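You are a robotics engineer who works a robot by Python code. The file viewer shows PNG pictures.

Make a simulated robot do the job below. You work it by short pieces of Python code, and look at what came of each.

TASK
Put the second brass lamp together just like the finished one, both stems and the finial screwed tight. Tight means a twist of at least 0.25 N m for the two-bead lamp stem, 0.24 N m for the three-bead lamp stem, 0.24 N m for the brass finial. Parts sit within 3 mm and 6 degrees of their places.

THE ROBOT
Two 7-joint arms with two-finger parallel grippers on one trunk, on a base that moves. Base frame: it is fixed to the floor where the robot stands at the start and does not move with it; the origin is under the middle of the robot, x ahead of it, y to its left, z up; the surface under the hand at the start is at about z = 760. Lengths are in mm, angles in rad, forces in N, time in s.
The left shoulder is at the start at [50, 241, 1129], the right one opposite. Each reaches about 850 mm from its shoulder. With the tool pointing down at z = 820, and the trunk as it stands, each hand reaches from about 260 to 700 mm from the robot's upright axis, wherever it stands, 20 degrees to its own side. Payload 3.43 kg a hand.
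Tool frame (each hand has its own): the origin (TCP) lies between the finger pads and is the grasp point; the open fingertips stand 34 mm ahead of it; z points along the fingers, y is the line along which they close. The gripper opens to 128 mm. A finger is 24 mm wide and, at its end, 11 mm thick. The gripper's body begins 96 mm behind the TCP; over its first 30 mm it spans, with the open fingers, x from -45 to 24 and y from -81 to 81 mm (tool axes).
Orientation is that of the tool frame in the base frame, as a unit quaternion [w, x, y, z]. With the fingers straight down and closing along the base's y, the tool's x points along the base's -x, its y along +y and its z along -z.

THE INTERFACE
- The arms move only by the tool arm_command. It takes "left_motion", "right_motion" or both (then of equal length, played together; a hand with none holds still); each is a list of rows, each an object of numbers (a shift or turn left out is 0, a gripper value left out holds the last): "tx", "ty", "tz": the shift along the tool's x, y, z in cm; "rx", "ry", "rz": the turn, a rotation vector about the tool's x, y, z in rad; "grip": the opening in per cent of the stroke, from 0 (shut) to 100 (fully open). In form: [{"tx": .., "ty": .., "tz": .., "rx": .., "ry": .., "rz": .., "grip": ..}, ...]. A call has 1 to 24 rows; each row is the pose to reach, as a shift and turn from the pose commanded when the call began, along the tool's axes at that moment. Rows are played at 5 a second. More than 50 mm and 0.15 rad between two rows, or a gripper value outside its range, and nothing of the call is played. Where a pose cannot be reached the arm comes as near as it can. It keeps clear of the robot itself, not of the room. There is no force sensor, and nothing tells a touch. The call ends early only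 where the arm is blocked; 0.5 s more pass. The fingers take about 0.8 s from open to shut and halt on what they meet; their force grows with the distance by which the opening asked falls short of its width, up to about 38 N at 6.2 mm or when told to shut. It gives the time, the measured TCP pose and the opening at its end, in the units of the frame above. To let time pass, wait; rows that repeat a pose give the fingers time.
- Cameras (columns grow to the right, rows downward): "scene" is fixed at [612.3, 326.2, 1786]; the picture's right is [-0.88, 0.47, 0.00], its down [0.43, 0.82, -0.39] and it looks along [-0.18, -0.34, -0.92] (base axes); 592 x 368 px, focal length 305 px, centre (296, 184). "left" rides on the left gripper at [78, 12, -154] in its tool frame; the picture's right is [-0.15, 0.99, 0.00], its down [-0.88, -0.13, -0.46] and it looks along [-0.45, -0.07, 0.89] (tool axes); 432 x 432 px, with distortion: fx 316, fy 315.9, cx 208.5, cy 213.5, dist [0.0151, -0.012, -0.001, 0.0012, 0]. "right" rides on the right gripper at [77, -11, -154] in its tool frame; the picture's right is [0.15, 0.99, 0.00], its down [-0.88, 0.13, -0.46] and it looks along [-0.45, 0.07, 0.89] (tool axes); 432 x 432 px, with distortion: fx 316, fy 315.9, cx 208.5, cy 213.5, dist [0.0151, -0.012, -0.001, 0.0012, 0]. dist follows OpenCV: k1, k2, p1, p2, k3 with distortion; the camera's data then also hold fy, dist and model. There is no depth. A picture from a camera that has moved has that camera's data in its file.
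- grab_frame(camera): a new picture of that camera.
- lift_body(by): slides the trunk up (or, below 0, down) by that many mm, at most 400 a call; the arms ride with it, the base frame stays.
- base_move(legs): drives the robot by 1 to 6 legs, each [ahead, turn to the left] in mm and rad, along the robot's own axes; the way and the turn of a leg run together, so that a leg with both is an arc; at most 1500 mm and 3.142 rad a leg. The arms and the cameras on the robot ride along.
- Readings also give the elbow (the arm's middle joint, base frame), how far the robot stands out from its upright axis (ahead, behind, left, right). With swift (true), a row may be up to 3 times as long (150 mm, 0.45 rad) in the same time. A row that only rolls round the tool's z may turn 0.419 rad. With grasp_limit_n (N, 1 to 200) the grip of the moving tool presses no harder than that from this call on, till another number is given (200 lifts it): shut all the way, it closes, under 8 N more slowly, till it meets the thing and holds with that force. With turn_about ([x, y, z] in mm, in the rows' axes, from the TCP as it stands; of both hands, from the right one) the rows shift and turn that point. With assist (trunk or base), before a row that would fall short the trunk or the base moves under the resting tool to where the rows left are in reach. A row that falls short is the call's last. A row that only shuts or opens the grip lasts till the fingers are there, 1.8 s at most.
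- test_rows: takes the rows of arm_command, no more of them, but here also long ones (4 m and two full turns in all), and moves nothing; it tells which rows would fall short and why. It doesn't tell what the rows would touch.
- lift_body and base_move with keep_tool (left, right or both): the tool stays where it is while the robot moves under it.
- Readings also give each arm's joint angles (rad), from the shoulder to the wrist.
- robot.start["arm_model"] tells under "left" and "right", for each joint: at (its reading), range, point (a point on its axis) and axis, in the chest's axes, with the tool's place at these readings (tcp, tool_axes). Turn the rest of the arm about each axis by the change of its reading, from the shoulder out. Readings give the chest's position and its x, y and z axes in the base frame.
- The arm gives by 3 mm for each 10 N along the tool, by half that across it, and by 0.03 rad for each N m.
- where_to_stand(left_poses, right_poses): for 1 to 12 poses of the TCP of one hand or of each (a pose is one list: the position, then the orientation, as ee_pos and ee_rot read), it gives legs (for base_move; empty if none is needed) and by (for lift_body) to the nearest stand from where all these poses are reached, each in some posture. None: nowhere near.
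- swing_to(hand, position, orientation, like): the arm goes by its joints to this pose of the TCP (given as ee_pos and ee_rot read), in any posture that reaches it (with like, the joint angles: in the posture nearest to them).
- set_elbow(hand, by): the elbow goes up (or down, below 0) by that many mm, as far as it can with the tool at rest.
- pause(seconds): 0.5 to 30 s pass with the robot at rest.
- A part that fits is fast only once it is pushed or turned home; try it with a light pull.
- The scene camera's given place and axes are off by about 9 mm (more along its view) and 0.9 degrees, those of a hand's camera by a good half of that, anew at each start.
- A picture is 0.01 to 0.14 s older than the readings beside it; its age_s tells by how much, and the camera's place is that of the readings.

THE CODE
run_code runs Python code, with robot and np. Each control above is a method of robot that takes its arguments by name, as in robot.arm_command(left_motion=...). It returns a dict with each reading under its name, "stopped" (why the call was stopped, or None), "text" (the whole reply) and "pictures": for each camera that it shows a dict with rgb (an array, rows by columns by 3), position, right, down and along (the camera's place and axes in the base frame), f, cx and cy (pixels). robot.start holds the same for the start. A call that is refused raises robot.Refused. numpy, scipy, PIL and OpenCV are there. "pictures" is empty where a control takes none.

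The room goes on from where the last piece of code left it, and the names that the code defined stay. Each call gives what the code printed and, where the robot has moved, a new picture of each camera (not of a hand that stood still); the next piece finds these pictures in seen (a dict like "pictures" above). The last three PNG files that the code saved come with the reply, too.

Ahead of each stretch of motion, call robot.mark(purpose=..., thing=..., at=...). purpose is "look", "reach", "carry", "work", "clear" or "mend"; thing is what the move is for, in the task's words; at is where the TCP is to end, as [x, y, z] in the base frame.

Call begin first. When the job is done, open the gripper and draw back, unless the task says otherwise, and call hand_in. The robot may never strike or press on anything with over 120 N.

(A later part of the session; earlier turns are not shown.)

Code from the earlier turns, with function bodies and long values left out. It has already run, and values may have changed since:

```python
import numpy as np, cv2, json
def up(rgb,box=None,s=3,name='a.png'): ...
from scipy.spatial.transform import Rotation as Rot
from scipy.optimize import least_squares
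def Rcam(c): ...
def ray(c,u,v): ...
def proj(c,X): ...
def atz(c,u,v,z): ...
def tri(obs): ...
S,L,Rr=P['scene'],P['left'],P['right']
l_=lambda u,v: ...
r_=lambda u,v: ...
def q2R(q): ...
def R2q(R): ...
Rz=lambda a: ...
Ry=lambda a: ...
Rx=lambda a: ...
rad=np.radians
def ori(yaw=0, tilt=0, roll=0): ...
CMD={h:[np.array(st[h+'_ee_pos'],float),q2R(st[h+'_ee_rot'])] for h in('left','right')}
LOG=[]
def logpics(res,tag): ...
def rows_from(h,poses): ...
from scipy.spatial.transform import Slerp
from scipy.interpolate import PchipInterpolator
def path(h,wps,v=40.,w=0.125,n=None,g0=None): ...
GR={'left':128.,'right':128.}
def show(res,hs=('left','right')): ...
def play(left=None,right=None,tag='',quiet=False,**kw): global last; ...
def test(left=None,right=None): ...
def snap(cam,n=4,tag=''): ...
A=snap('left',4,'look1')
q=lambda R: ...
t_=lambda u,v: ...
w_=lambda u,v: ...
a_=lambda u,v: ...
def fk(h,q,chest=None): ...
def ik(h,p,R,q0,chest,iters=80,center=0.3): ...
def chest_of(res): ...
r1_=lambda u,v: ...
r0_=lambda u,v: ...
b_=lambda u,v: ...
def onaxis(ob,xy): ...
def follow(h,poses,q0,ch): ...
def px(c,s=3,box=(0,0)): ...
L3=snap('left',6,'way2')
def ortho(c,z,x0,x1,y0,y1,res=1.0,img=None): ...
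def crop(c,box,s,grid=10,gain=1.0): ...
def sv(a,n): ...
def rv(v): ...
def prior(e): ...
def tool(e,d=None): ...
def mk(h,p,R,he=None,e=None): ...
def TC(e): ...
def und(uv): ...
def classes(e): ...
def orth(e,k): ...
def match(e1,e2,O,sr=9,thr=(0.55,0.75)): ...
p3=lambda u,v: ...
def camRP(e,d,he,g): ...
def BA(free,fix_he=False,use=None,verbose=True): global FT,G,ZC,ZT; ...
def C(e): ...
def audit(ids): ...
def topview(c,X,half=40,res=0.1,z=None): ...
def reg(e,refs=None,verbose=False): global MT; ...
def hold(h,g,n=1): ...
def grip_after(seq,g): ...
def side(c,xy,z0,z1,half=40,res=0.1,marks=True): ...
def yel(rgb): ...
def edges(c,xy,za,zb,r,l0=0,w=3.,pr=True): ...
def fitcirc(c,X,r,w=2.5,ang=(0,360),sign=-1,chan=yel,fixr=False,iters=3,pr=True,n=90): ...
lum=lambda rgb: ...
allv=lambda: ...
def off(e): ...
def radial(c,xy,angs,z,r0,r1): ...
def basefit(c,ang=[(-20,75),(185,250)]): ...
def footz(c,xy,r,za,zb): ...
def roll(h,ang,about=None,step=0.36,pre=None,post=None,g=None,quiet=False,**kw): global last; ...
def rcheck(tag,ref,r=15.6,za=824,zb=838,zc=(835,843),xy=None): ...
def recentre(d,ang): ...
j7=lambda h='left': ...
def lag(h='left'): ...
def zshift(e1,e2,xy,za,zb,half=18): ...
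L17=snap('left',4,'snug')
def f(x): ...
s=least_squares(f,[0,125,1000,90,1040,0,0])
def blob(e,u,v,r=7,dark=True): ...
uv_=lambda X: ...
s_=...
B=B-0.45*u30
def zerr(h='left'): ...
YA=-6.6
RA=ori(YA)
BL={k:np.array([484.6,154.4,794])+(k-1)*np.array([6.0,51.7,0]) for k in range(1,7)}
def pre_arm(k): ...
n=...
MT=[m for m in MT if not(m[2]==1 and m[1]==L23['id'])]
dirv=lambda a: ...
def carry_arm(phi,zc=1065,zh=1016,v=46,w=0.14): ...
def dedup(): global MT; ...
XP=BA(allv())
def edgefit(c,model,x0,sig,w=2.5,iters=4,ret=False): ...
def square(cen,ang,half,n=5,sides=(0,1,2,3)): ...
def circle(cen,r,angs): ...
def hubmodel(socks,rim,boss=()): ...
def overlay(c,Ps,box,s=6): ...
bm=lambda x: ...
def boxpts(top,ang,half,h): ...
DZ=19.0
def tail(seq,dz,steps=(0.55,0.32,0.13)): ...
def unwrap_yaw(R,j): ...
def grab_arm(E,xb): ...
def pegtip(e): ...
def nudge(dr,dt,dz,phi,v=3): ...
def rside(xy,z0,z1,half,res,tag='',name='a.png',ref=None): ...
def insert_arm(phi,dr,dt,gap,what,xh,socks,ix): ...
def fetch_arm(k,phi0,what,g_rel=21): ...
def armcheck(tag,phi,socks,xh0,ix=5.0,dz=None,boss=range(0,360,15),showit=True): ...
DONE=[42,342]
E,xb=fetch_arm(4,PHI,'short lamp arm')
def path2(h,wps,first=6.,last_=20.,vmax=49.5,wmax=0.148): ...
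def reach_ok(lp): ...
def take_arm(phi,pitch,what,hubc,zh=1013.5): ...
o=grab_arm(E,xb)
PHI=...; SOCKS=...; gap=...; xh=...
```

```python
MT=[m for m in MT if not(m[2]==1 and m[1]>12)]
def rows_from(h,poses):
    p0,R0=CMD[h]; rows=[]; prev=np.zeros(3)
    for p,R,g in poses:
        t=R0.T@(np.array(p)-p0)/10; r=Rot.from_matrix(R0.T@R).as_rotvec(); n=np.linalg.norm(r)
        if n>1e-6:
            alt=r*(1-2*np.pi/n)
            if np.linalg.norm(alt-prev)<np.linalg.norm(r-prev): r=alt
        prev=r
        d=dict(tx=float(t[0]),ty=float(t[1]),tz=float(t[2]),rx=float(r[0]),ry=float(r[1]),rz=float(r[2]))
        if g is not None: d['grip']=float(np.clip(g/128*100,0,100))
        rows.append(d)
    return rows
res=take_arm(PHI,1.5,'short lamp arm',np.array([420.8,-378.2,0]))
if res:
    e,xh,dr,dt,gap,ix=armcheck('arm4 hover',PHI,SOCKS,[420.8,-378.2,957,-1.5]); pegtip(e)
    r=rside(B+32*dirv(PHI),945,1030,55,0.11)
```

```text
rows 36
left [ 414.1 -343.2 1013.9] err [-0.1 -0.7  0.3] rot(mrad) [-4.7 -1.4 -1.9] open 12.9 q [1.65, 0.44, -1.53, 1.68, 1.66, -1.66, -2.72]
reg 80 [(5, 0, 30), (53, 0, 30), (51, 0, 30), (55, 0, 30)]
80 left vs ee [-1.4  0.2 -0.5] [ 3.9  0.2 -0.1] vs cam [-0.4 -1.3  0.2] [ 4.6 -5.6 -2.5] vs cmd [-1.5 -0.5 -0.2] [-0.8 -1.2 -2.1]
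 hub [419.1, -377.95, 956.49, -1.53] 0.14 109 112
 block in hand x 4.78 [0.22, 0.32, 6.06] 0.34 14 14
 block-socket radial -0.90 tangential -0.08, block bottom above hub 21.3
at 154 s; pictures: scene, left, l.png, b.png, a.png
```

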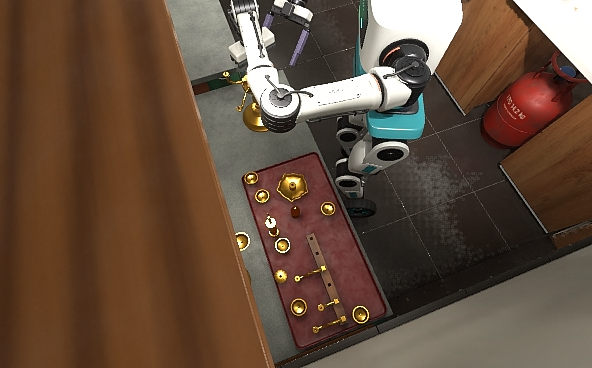

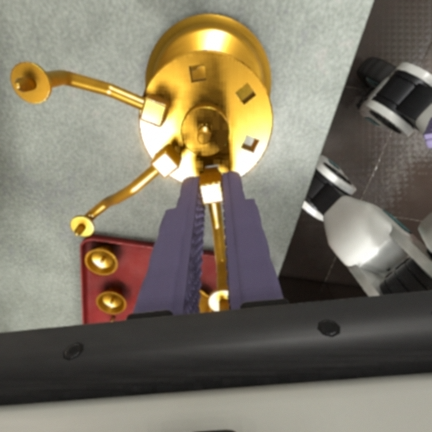

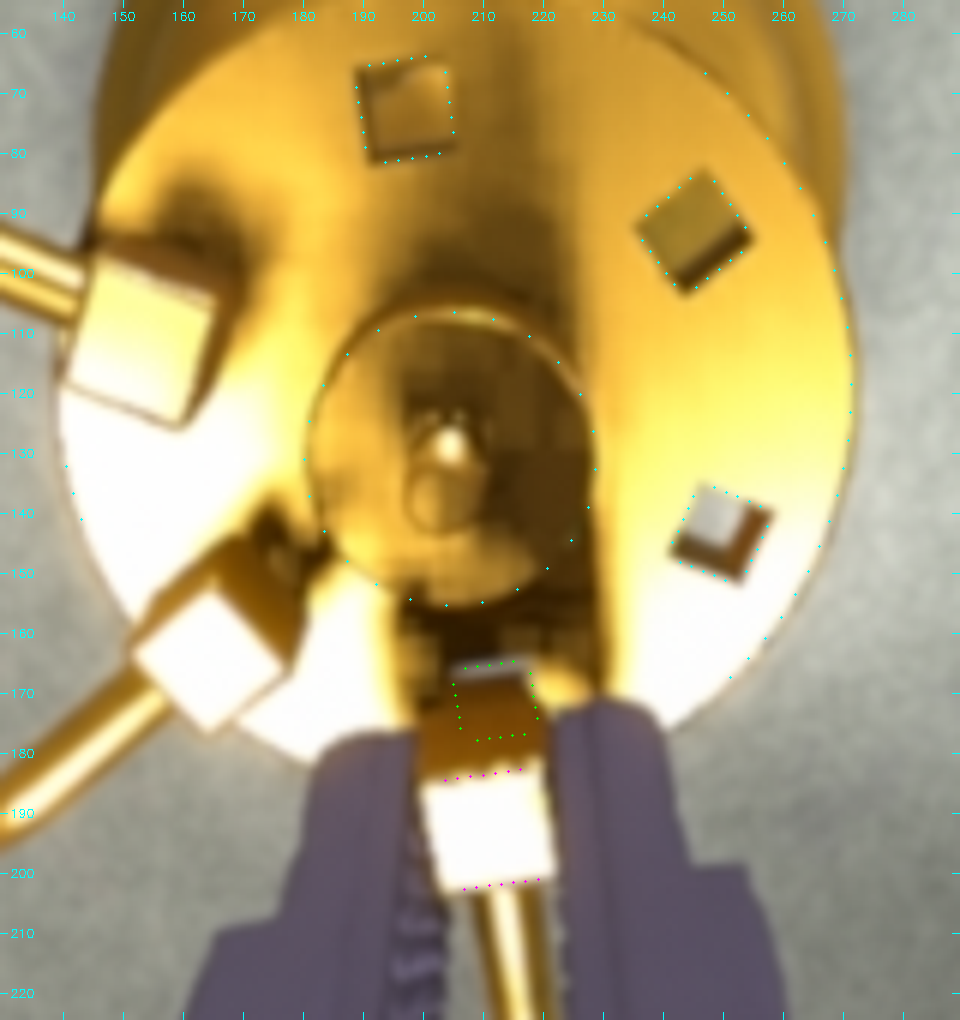

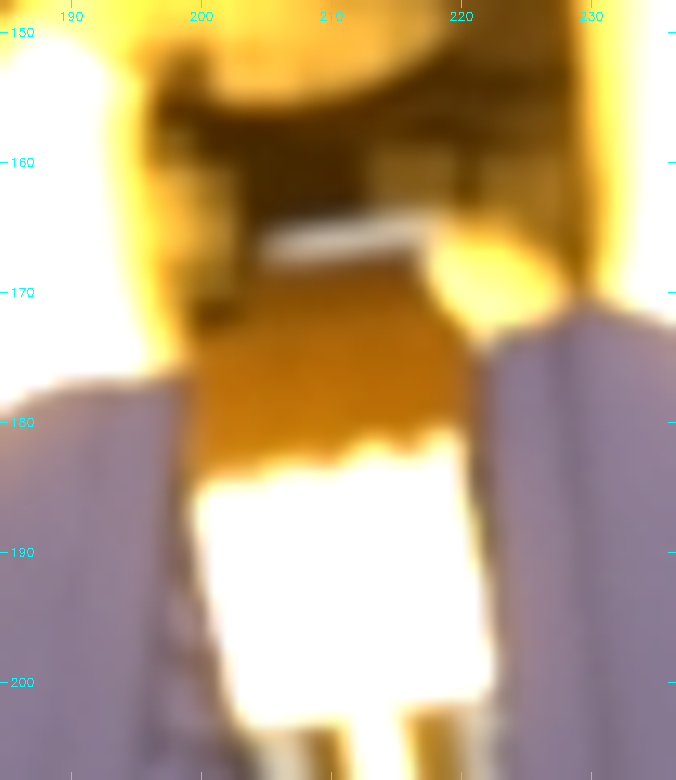

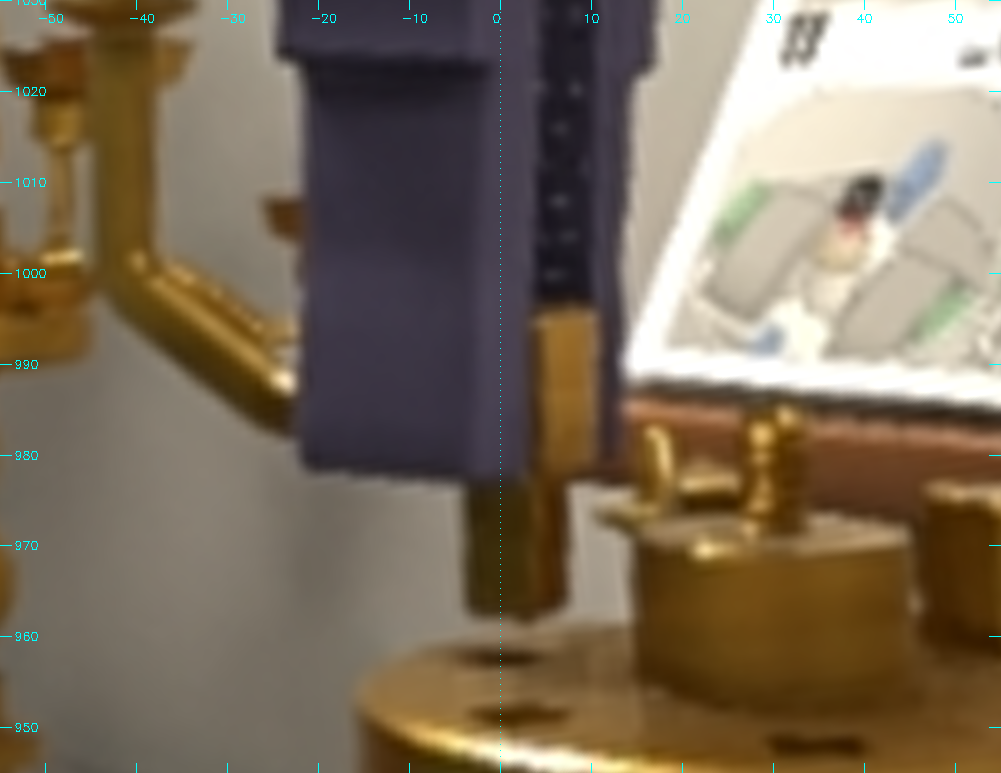

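```python
nudge(1.2,0.05,-2.7,PHI)
e,xh,dr,dt,gap,ix=armcheck('arm4 near',PHI,SOCKS,xh,ix=4.8,showit=False); pegtip(e)
r=rside(B+32*dirv(PHI),945,1000,30,0.07)
```

```text
left [ 413.8 -340.5 1012.6] err [-0.1  0.8  1.7] rot(mrad) [-4.7 -1.4 -1.9] open 12.9 q [1.65, 0.44, -1.53, 1.69, 1.66, -1.66, -2.72]
reg 82 [(80, 0, 30), (5, 0, 30), (53, 0, 30), (51, 0, 30)]
82 left vs ee [-1.  -0.7 -1.1] [1.4 0.8 0.9] vs cam [-1.   0.3  1.2] [ 2.9 -4.4 -0.4] vs cmd [-1.1  0.1  0.6] [-3.3 -0.6 -1. ]
 hub [419.25, -377.68, 956.69, -1.37] 0.18 110 112
 block in hand x 4.78 [0.02, 0.37, 6.08] 0.35 14 14
 block-socket radial 0.57 tangential -0.37, block bottom above hub 19.2
at 154 s; pictures: scene, b.png, a.png
```

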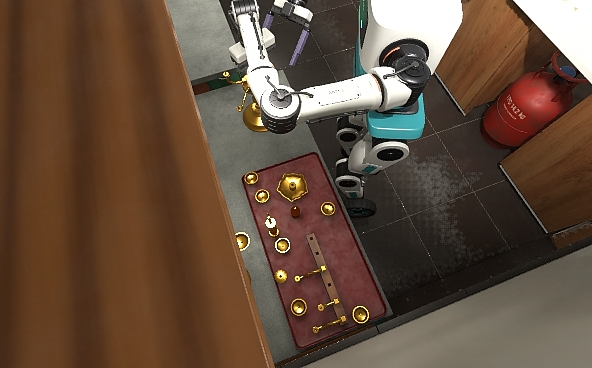

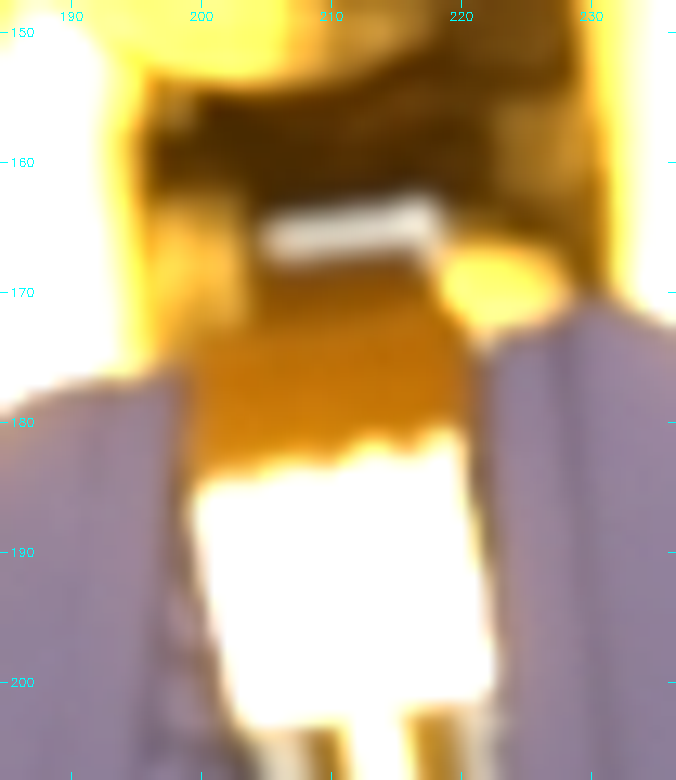

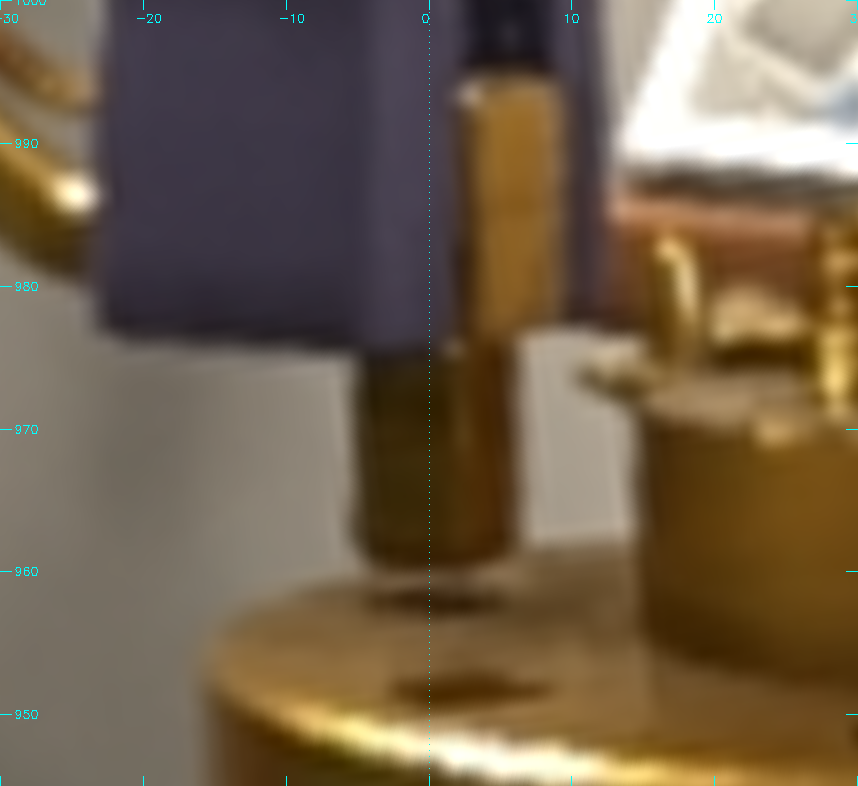

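```python
out=insert_arm(PHI,0.3,-0.3,gap,'short lamp arm',xh,SOCKS,4.8); print(out)
```

```text
left [ 413.4 -341.1 1005.4] err [-0.3  0.6  1. ] rot(mrad) [-2.2  1.7 -1.9] open 12.9 q [1.63, 0.44, -1.54, 1.69, 1.65, -1.65, -2.72]
left [ 413.4 -341.5  993.6] err [-0.3  0.2  2.5] rot(mrad) [-2.2  1.7 -0.6] open 12.9 q [1.61, 0.44, -1.55, 1.69, 1.62, -1.63, -2.72]
reg 84 [(80, 0, 30), (82, 0, 30), (5, 0, 30), (53, 0, 30)]
84 left vs ee [-0.6  0.1 -0.4] [ 0.8 -2.8  0.3] vs cam [-0.5 -1.4  1.2] [ 0.2 -3.2 -2. ] vs cmd [-0.9  0.2  2.1] [-1.4 -1.1 -0.3]
 hub [419.68, -377.56, 956.48, -1.72] 0.17 106 112
 block in hand x 4.90 [-0.1, 0.83, 6.16] 0.42 14 14
 block-socket radial 0.24 tangential 0.32, block bottom above hub 1.1
(np.float64(1.1271541814171542), array([ 419.7, -377.6,  956.5,   -1.7,    4.6,   43.3,   15.1]))
at 157 s; pictures: scene, left, l.png, a.png
```

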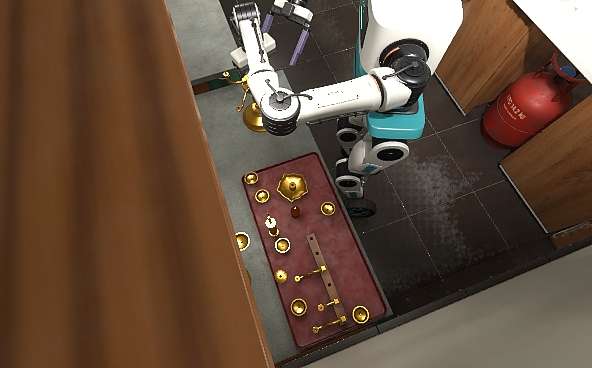

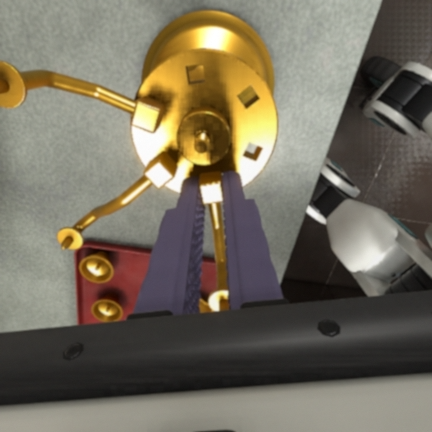

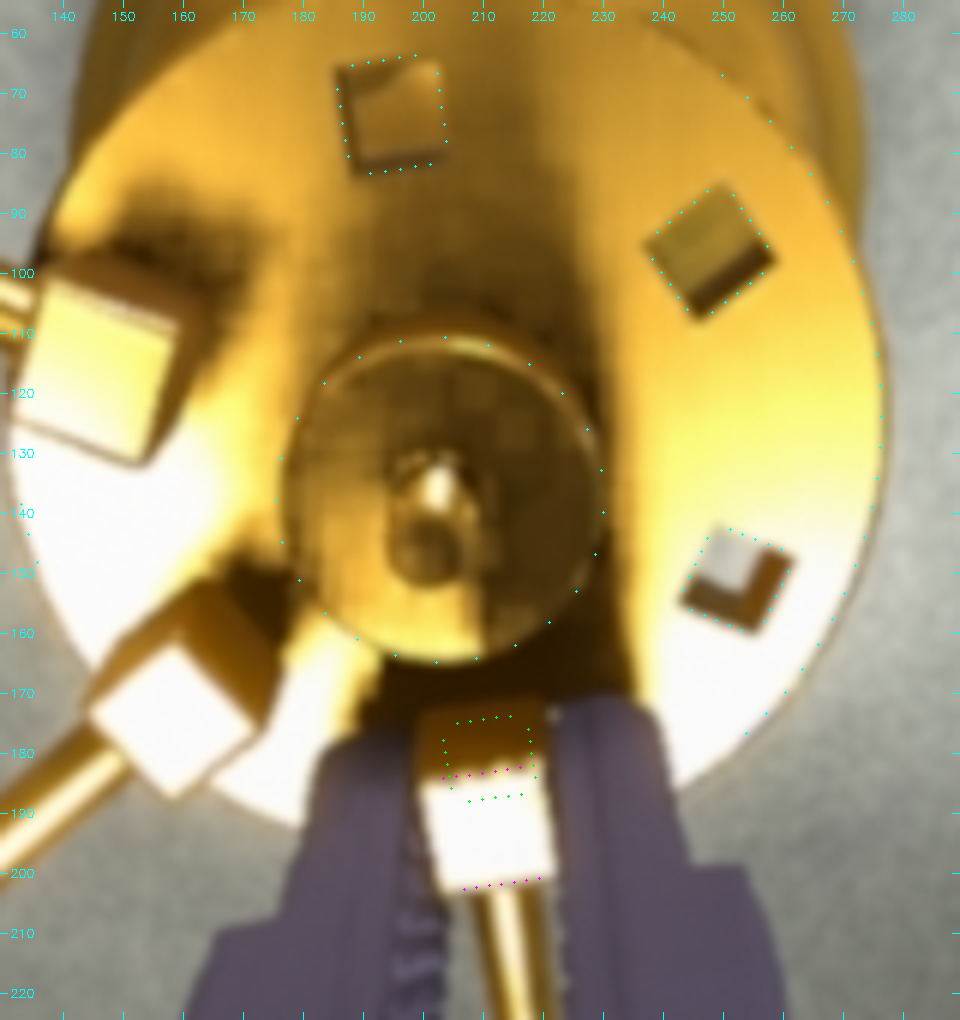

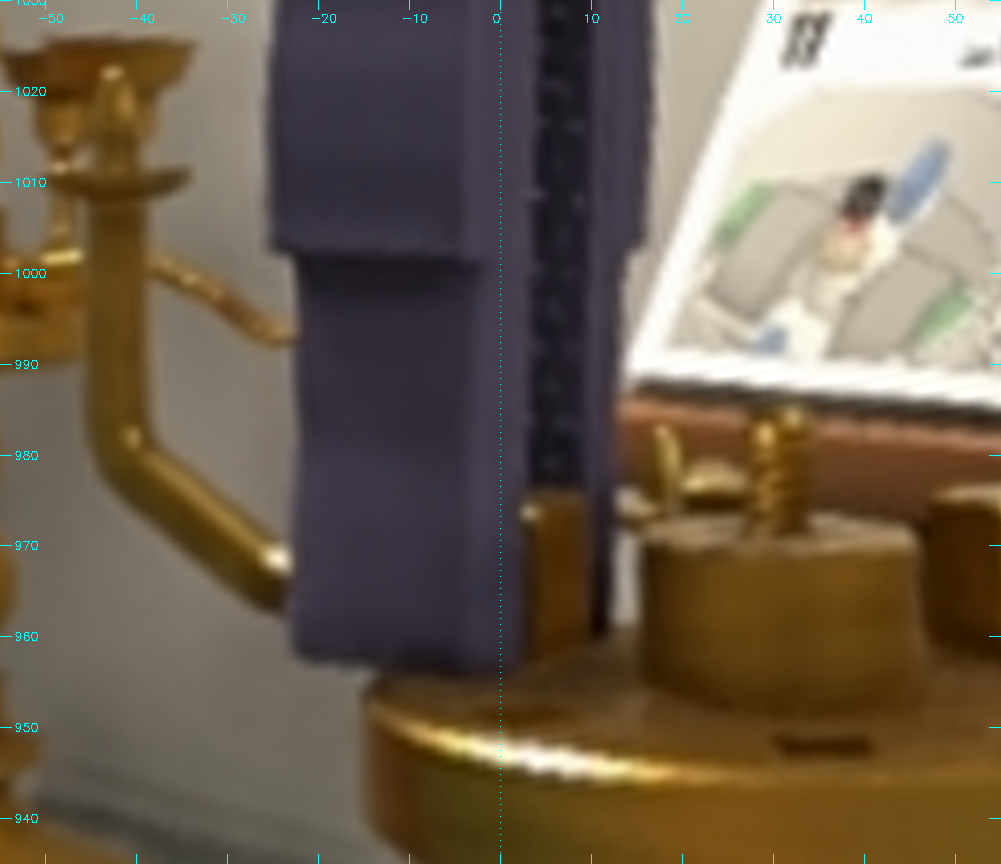

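```python
def fetch_arm(k,phi0,what,g_rel=21):
    p0,R0_=CMD['left']; t=pre_arm(k); Y=lambda f:ori(phi0+f*(YA-phi0))
    wp=[(p0+[0,0,28],R0_,g_rel),(p0+[2,6,78],Y(0.03),g_rel+2),(np.array([452,-240,1082.]),Y(0.25),28),(np.array([480,(t[1]-240)/2,1000.]),Y(0.6),30),(t+[0,-22,66],Y(0.97),32),(t+[0,0,22],RA,32),(t,RA,32)]
    robot.mark(purpose='clear',thing='lamp arm',at=(p0+[0,0,45]).tolist())
    play(left=hold('left',g_rel),quiet=True)
    lp=path2('left',wp)
    if not reach_ok(lp): return None,None
    robot.mark(purpose='reach',thing=what,at=(t-[0,0,32]).tolist())
    res=play(left=lp); print('rows',len(lp))
    e=snap('left',5,'arm%d pre'%k); c=C(e); audit([e['id']])
    bm=lambda x:tuple(np.array(v) for v in square([x[0],x[1],794.4],x[2],x[3],n=7))
    xb,mad,n1,n2=edgefit(c,bm,[BL[k][0],BL[k][1],YA,6.5],[4,4,2,0.4],w=4.5,iters=5); print('block',np.round(xb,2).tolist(),round(mad,2),n1,n2)
    sv(overlay(c,[(bm(xb)[0],(0,255,255))],(130,120,300,310),5),'l.png')
    rside(B,915,1055,135,0.22,'arm placed')
    return e,xb
DONE=[42,342,102]
E,xb=fetch_arm(3,PHI,'long lamp arm')
```

```text
left [501.5 257.1 845.9] err [-0.1 -0.4 -0.5] rot(mrad) [ 2.  -0.1  1.1] open 32.0 q [1.5, 1.97, -1.88, 1.68, 1.55, -1.2, 0.14]
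rows 35
86 left vs ee [ 0.5  0.6 -0.8] [ 2.   0.5 -0.1] vs cam [-0.5 -0.6  0.8] [-2.  -0.5  0.1] vs cmd [ 0.4  0.2 -1.3] [4.  0.4 1. ]
block [498.34, 258.39, -7.51, 7.02] 0.29 28 28
at 166 s; pictures: scene, left, l.png, a.png
```

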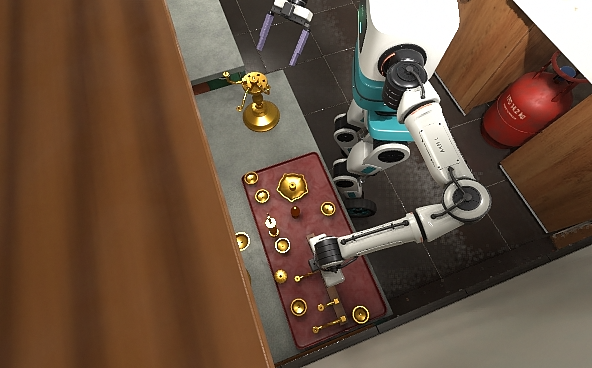

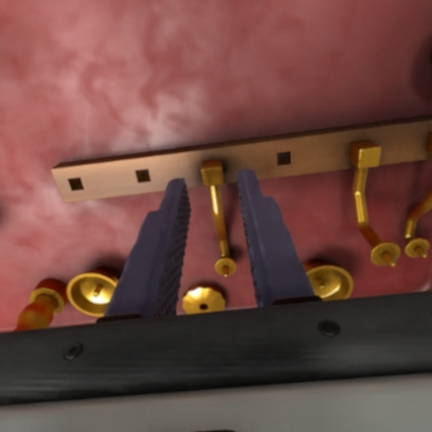

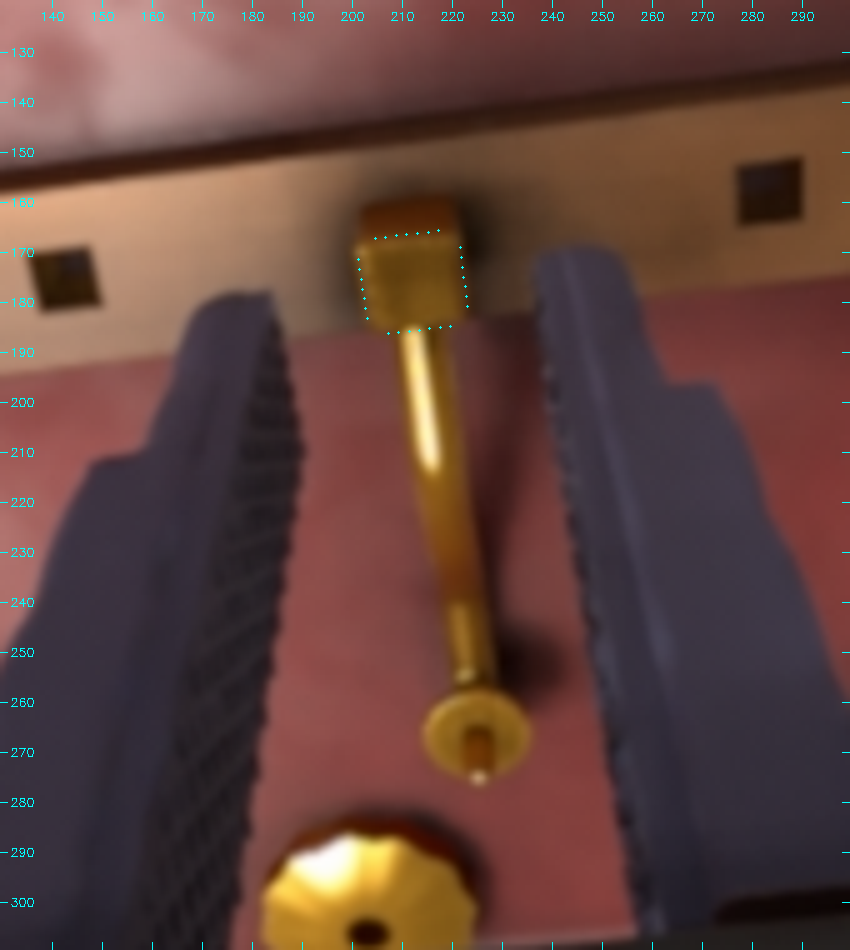

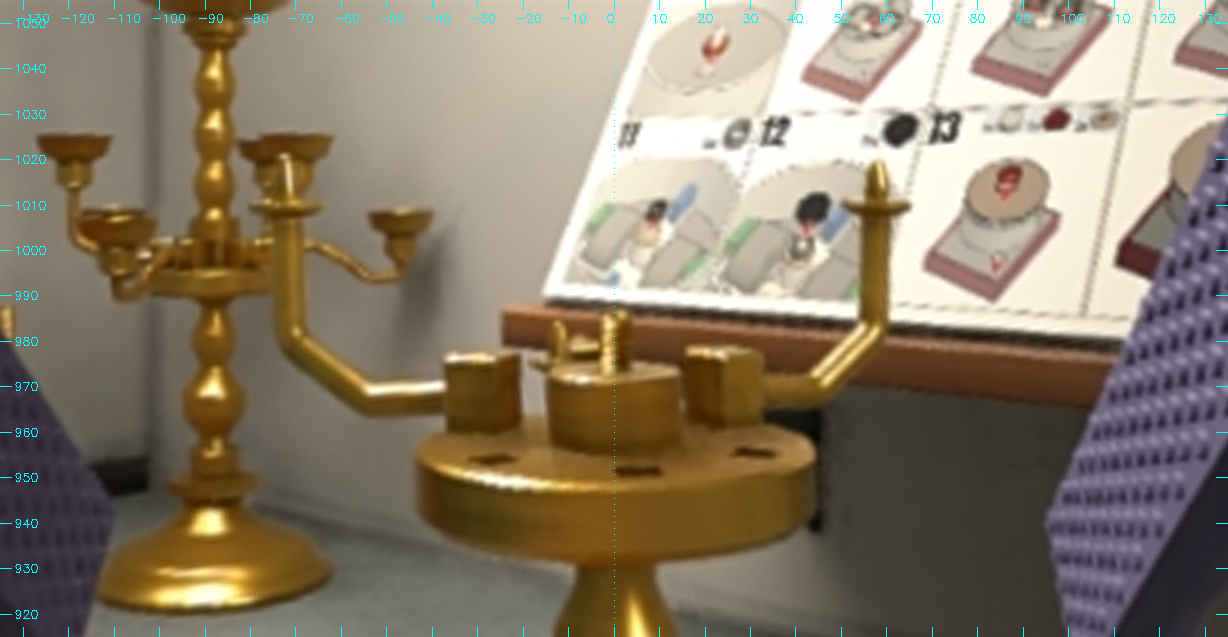

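```python
o=grab_arm(E,xb)
if 11.5<o<14.5:
    PHI=-79.7; SOCKS=[162,222]; res=take_arm(PHI,2.2,'long lamp arm',np.array([421.0,-378.2,0]))
    if res:
        e,xh,dr,dt,gap,ix=armcheck('arm3 hover',PHI,SOCKS,[420.8,-378.2,957,-1.7]); pegtip(e)
        r=rside(B+32*dirv(PHI),945,1000,30,0.07)
```

```text
left [502.3 257.3 813.2] err [-0.7 -0.3 -1.2] rot(mrad) [ 0.   0.  -0.9] open 13.0 q [1.49, 1.92, -1.98, 1.63, 1.57, -1.09, 0.14]
rows 21
left [ 428.9 -413.8 1014.8] err [ 1.5 -0.1  1.1] rot(mrad) [-0.1  2.1  1.5] open 12.9 q [1.65, 0.25, -1.51, 1.4, 1.62, -1.63, 0.32]
reg 88 [(53, 0, 30), (51, 0, 30), (55, 0, 30), (24, 0, 30)]
88 left vs ee [-1.   0.4 -1.2] [ 0.6 -0.9  1.2] vs cam [ 0.2 -0.1 -0.6] [-1.7  0.3 -0.9] vs cmd [ 0.5  0.3 -0.1] [0.5 1.2 2.7]
 hub [419.75, -378.71, 956.61, -1.45] 0.15 89 92
 block in hand x 3.80 [1.2, 1.27, 6.88] 0.07 13 14
 block-socket radial 0.36 tangential 1.69, block bottom above hub 21.3
at 172 s; pictures: scene, left, l.png, b.png, a.png
```

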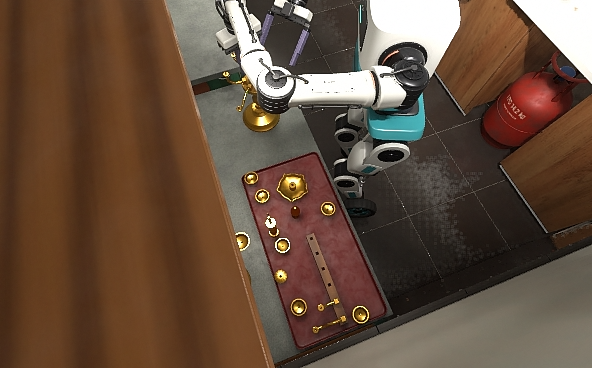

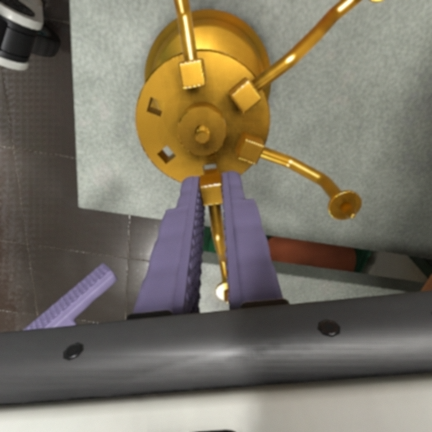

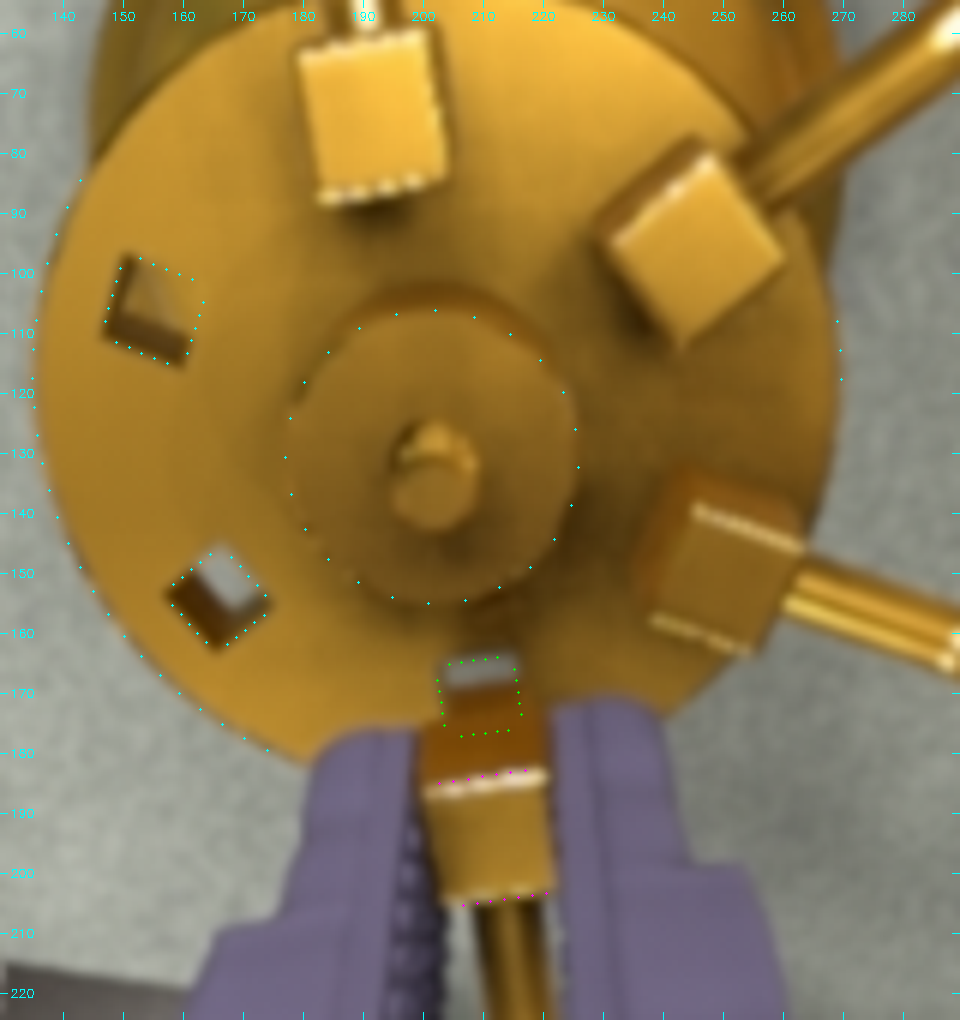

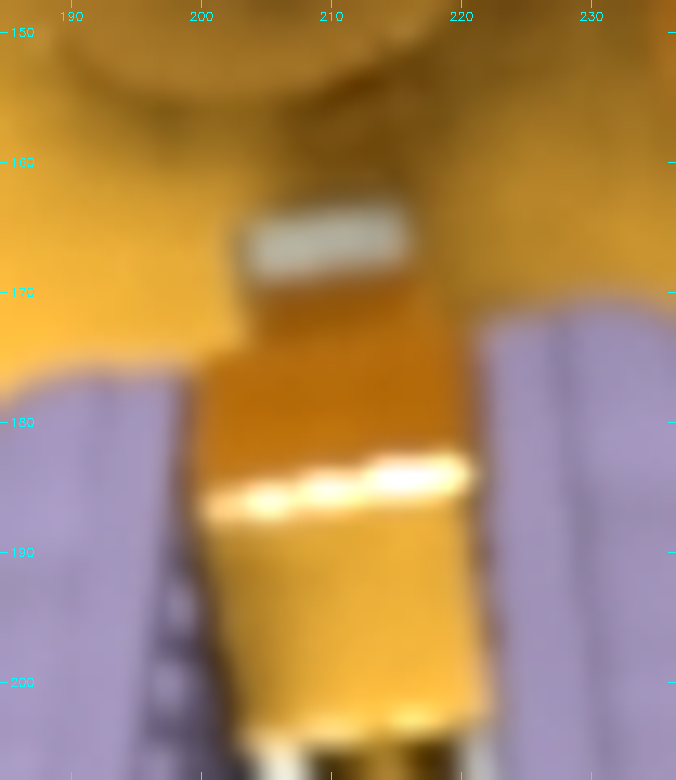

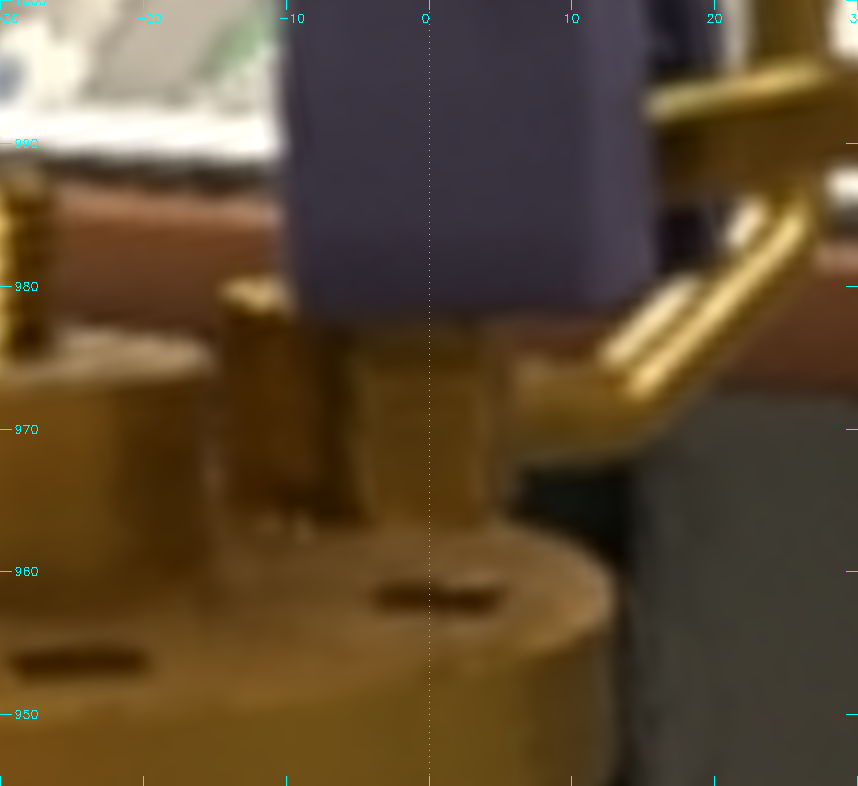

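```python
nudge(-0.45,-1.69,-3.0,PHI)
e,xh,dr,dt,gap,ix=armcheck('arm3 near',PHI,SOCKS,xh,ix=3.8,showit=False); pegtip(e)
r=rside(B+32*dirv(PHI),945,1000,30,0.07,name='c.png')
if abs(dr)<0.7 and abs(dt)<0.7:
    out=insert_arm(PHI,dr,dt,gap,'long lamp arm',xh,SOCKS,ix); print(out)
```

```text
left [ 425.9 -413.7 1010.9] err [ 0.2 -0.2  0.2] rot(mrad) [ 0.1 -0.8  1.6] open 12.9 q [1.65, 0.25, -1.51, 1.41, 1.62, -1.63, 0.33]
reg 90 [(88, 0, 30), (53, 0, 30), (51, 0, 30), (55, 0, 30)]
90 left vs ee [-0.3  0.2  0.3] [1.1 2.  0.7] vs cam [-0.7 -0.9  0.2] [-1.5  0.1 -0.2] vs cmd [-0.1  0.1  0.5] [1.2 1.2 2.2]
 hub [419.93, -378.67, 956.98, -1.41] 0.14 90 92
 block in hand x 3.83 [-0.03, 1.36, 6.87] 0.09 13 14
 block-socket radial 0.05 tangential -0.82, block bottom above hub 18.6
at 173 s; pictures: scene, left, b.png, c.png
```

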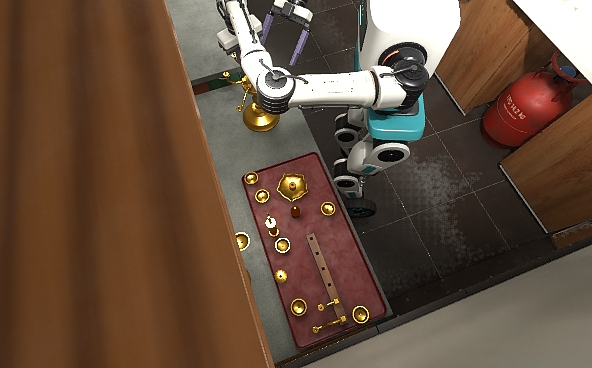

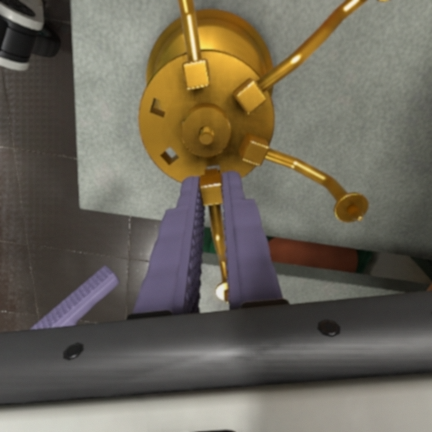

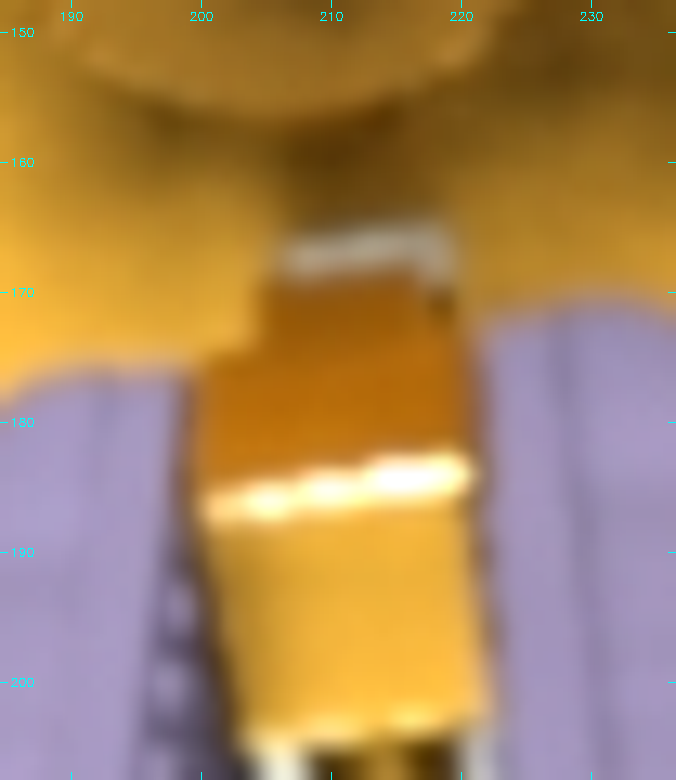

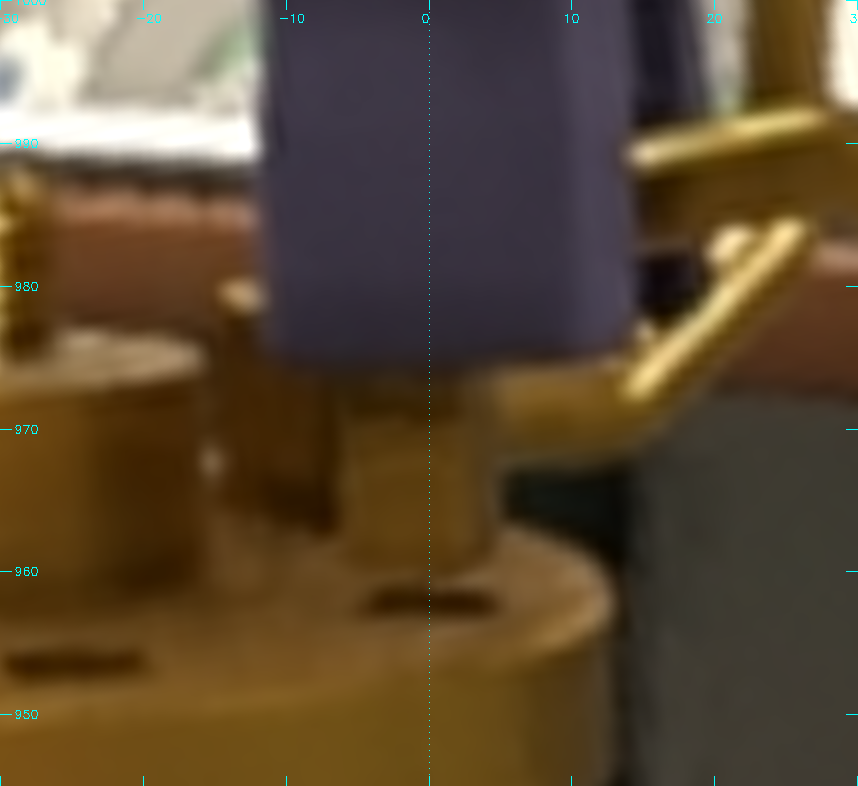

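```python
def insert_arm(phi,dr,dt,gap,what,xh,socks,ix):
    g=gap-1.5; robot.mark(purpose='work',thing=what,at=(CMD['left'][0]-[0,0,g]).tolist())
    z0=zerr(); p0,R0_=CMD['left']; p1=p0-dr*dirv(phi)-dt*dirv(phi+90); d1=g-11
    play(left=[(p1+[0,0,-0.12*d1],R0_,None),(p1+[0,0,-0.35*d1],R0_,None),(p1+[0,0,-0.7*d1],R0_,None),(p1+[0,0,-d1],R0_,None)])
    if zerr()-z0>2.3: print('RESISTS'); return False
    nudge(0,0,-13.3,phi,v=4.5)
    e,xh2,dr,dt,gap,ix=armcheck('arm home',phi,socks,xh,ix=ix)
    r=rside(B+32*dirv(phi),935,1030,55,0.11)
    return gap,xh2
out=insert_arm(PHI,-0.2,-0.75,gap,'long lamp arm',xh,SOCKS,ix); print(out)
```

```text
left [ 426.5 -414.4 1003.1] err [ 0.  -0.8 -1.5] rot(mrad) [ 5.7 -0.2  4.4] open 12.9 q [1.64, 0.25, -1.52, 1.41, 1.61, -1.62, 0.33]
left [ 426.3 -415.3  993.1] err [-0.2 -1.7  1.8] rot(mrad) [ 2.9 -0.5  1.6] open 12.9 q [1.62, 0.25, -1.52, 1.42, 1.59, -1.6, 0.33]
reg 92 [(90, 0, 30), (88, 0, 30), (55, 0, 30), (53, 0, 30)]
92 left vs ee [0.1 1.7 0.1] [-0.6  1.4  1.2] vs cam [-0.1  0.5  1. ] [-0.7  0.8 -1.1] vs cmd [-0.   0.1  1.9] [2.3 0.9 2.7]
 hub [420.01, -378.38, 956.85, -1.6] 0.1 87 92
 block in hand x 3.85 [-0.03, 1.32, 6.85] 0.1 13 14
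 block-socket radial 0.49 tangential -0.04, block bottom above hub 0.8
(np.float64(0.7587468593549147), array([ 420. , -378.4,  956.9,   -1.6,    4.6,   44.1,   15.1]))
at 175 s; pictures: scene, left, l.png, a.png
```

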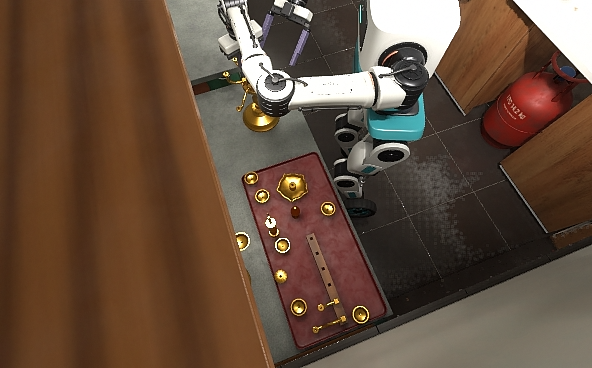

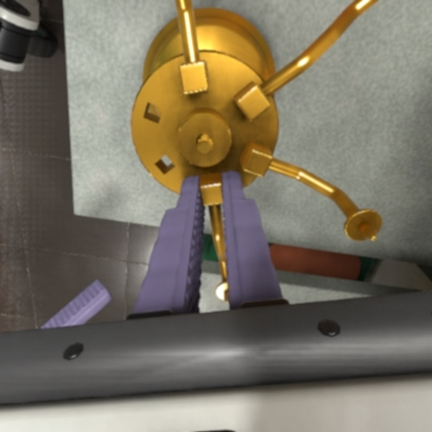

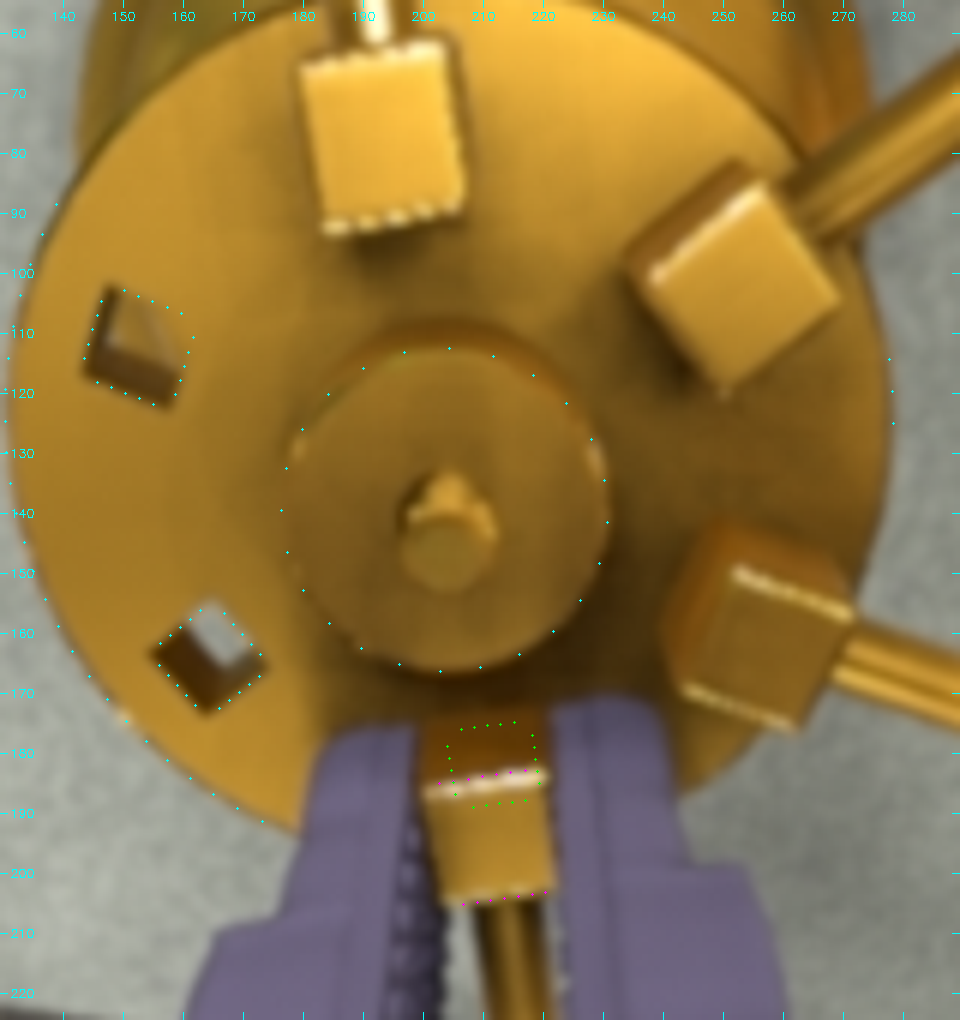

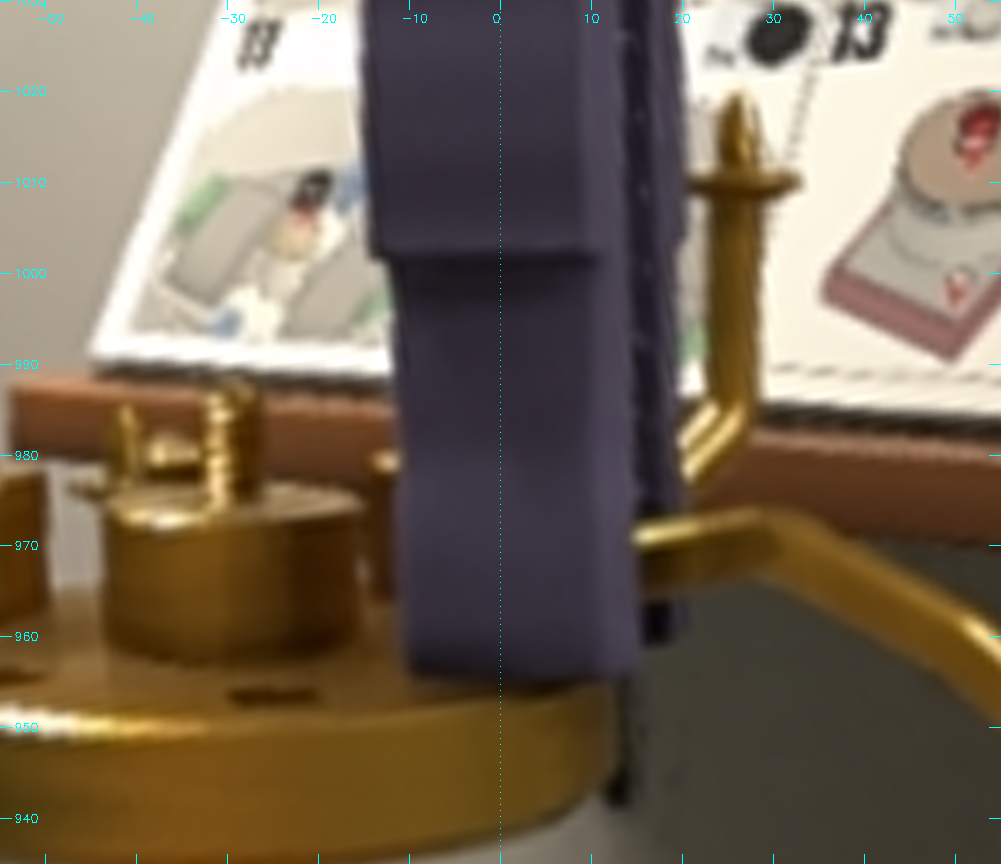

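```python
objs=[(XP['hubhole'] if 'hubhole' in XP else [409.5,207.4,793.4],s_(516,605)),([425.8,353.9,775],s_(592,783)),([626.1,214.1,777.5],s_(283,745)),([452.9,-40.9,796.6],s_(330,381)),([490.5,52.3,841.1],s_(340,471)),
(BL[1],s_(406,589)),(BL[2],s_(430,650)),(BL[3],s_(454,713)),(BL[4],s_(480,778)),(BL[5],s_(505,845)),(BL[6],s_(532,914)),([462.8,-333.9,813.5],s_(177,122)),([575.4,6.2,878.5],s_(216,455)),([584.8,75.3,893],s_(242,528))]
def sc(x,e=S):
    M=rv(x[3:])@Rcam(S); return dict(f=305.,cx=296.,cy=184.,position=S['position']+x[:3],right=M[:,0],down=M[:,1],along=M[:,2],rgb=e['rgb'])
s=least_squares(lambda x:np.r_[np.concatenate([(proj(sc(x),X)[0]-[o[1]+.125,o[2]+.125])/0.35 for X,o in objs]),x/[6,6,8,12,12,12]],np.zeros(6),loss='soft_l1'); XS=s.x; print(XS,np.abs(s.fun[:-6]).mean()*.35)
def plane(c,uv1,uv2):
    o,d1=ray(c,*uv1); _,d2=ray(c,*uv2); n=np.cross(d1,d2); return n/np.linalg.norm(n),o
def meet(P1,P2,x):
    M=np.array([P1[0],P2[0],[1,0,0]]); return np.linalg.solve(M,[P1[0]@P1[1],P2[0]@P2[1],x])
w4=lambda u,v:(250+(u+.5)/4-.5,230+(v+.5)/4-.5)
Ps=plane(sc(XS),w4(200,550),w4(870,265)); Pl=plane(C(L3),p3(947,900),p3(1296,478))
for x in (400,470,520,600): print('wall',meet(Ps,Pl,x))
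e4=LOG[76]; sv(crop(e4,(300,0,432,320),3,gain=2),'a.png')
print('back corner from A',[ (lambda o,d:o+d*(905-o@n)/(d@n))(*ray(C(A),*a_(*uv)[1:])) for uv in [(200,1140),(150,760)]] if (n:=np.array([.993,-.115,0])) is not None else 0)
sv(crop(L17,(0,0,140,320),3),'b.png')
```

```text
Traceback (most recent call last):
  File "code77", line 2, in <module>
    objs=[(XP['hubhole'] if 'hubhole' in XP else [409.5,207.4,793.4],s_(516,605)),([425.8,353.9,775],s_(592,783)),([626.1,214.1,777.5],s_(283,745)),([452.9,-40.9,796.6],s_(330,381)),([490.5,52.3,841.1],s_(340,471)),
                                                                     ~~^^^^^^^^^
TypeError: 'NoneType' object is not callable
at 175 s; pictures: none, as the robot has not moved
```

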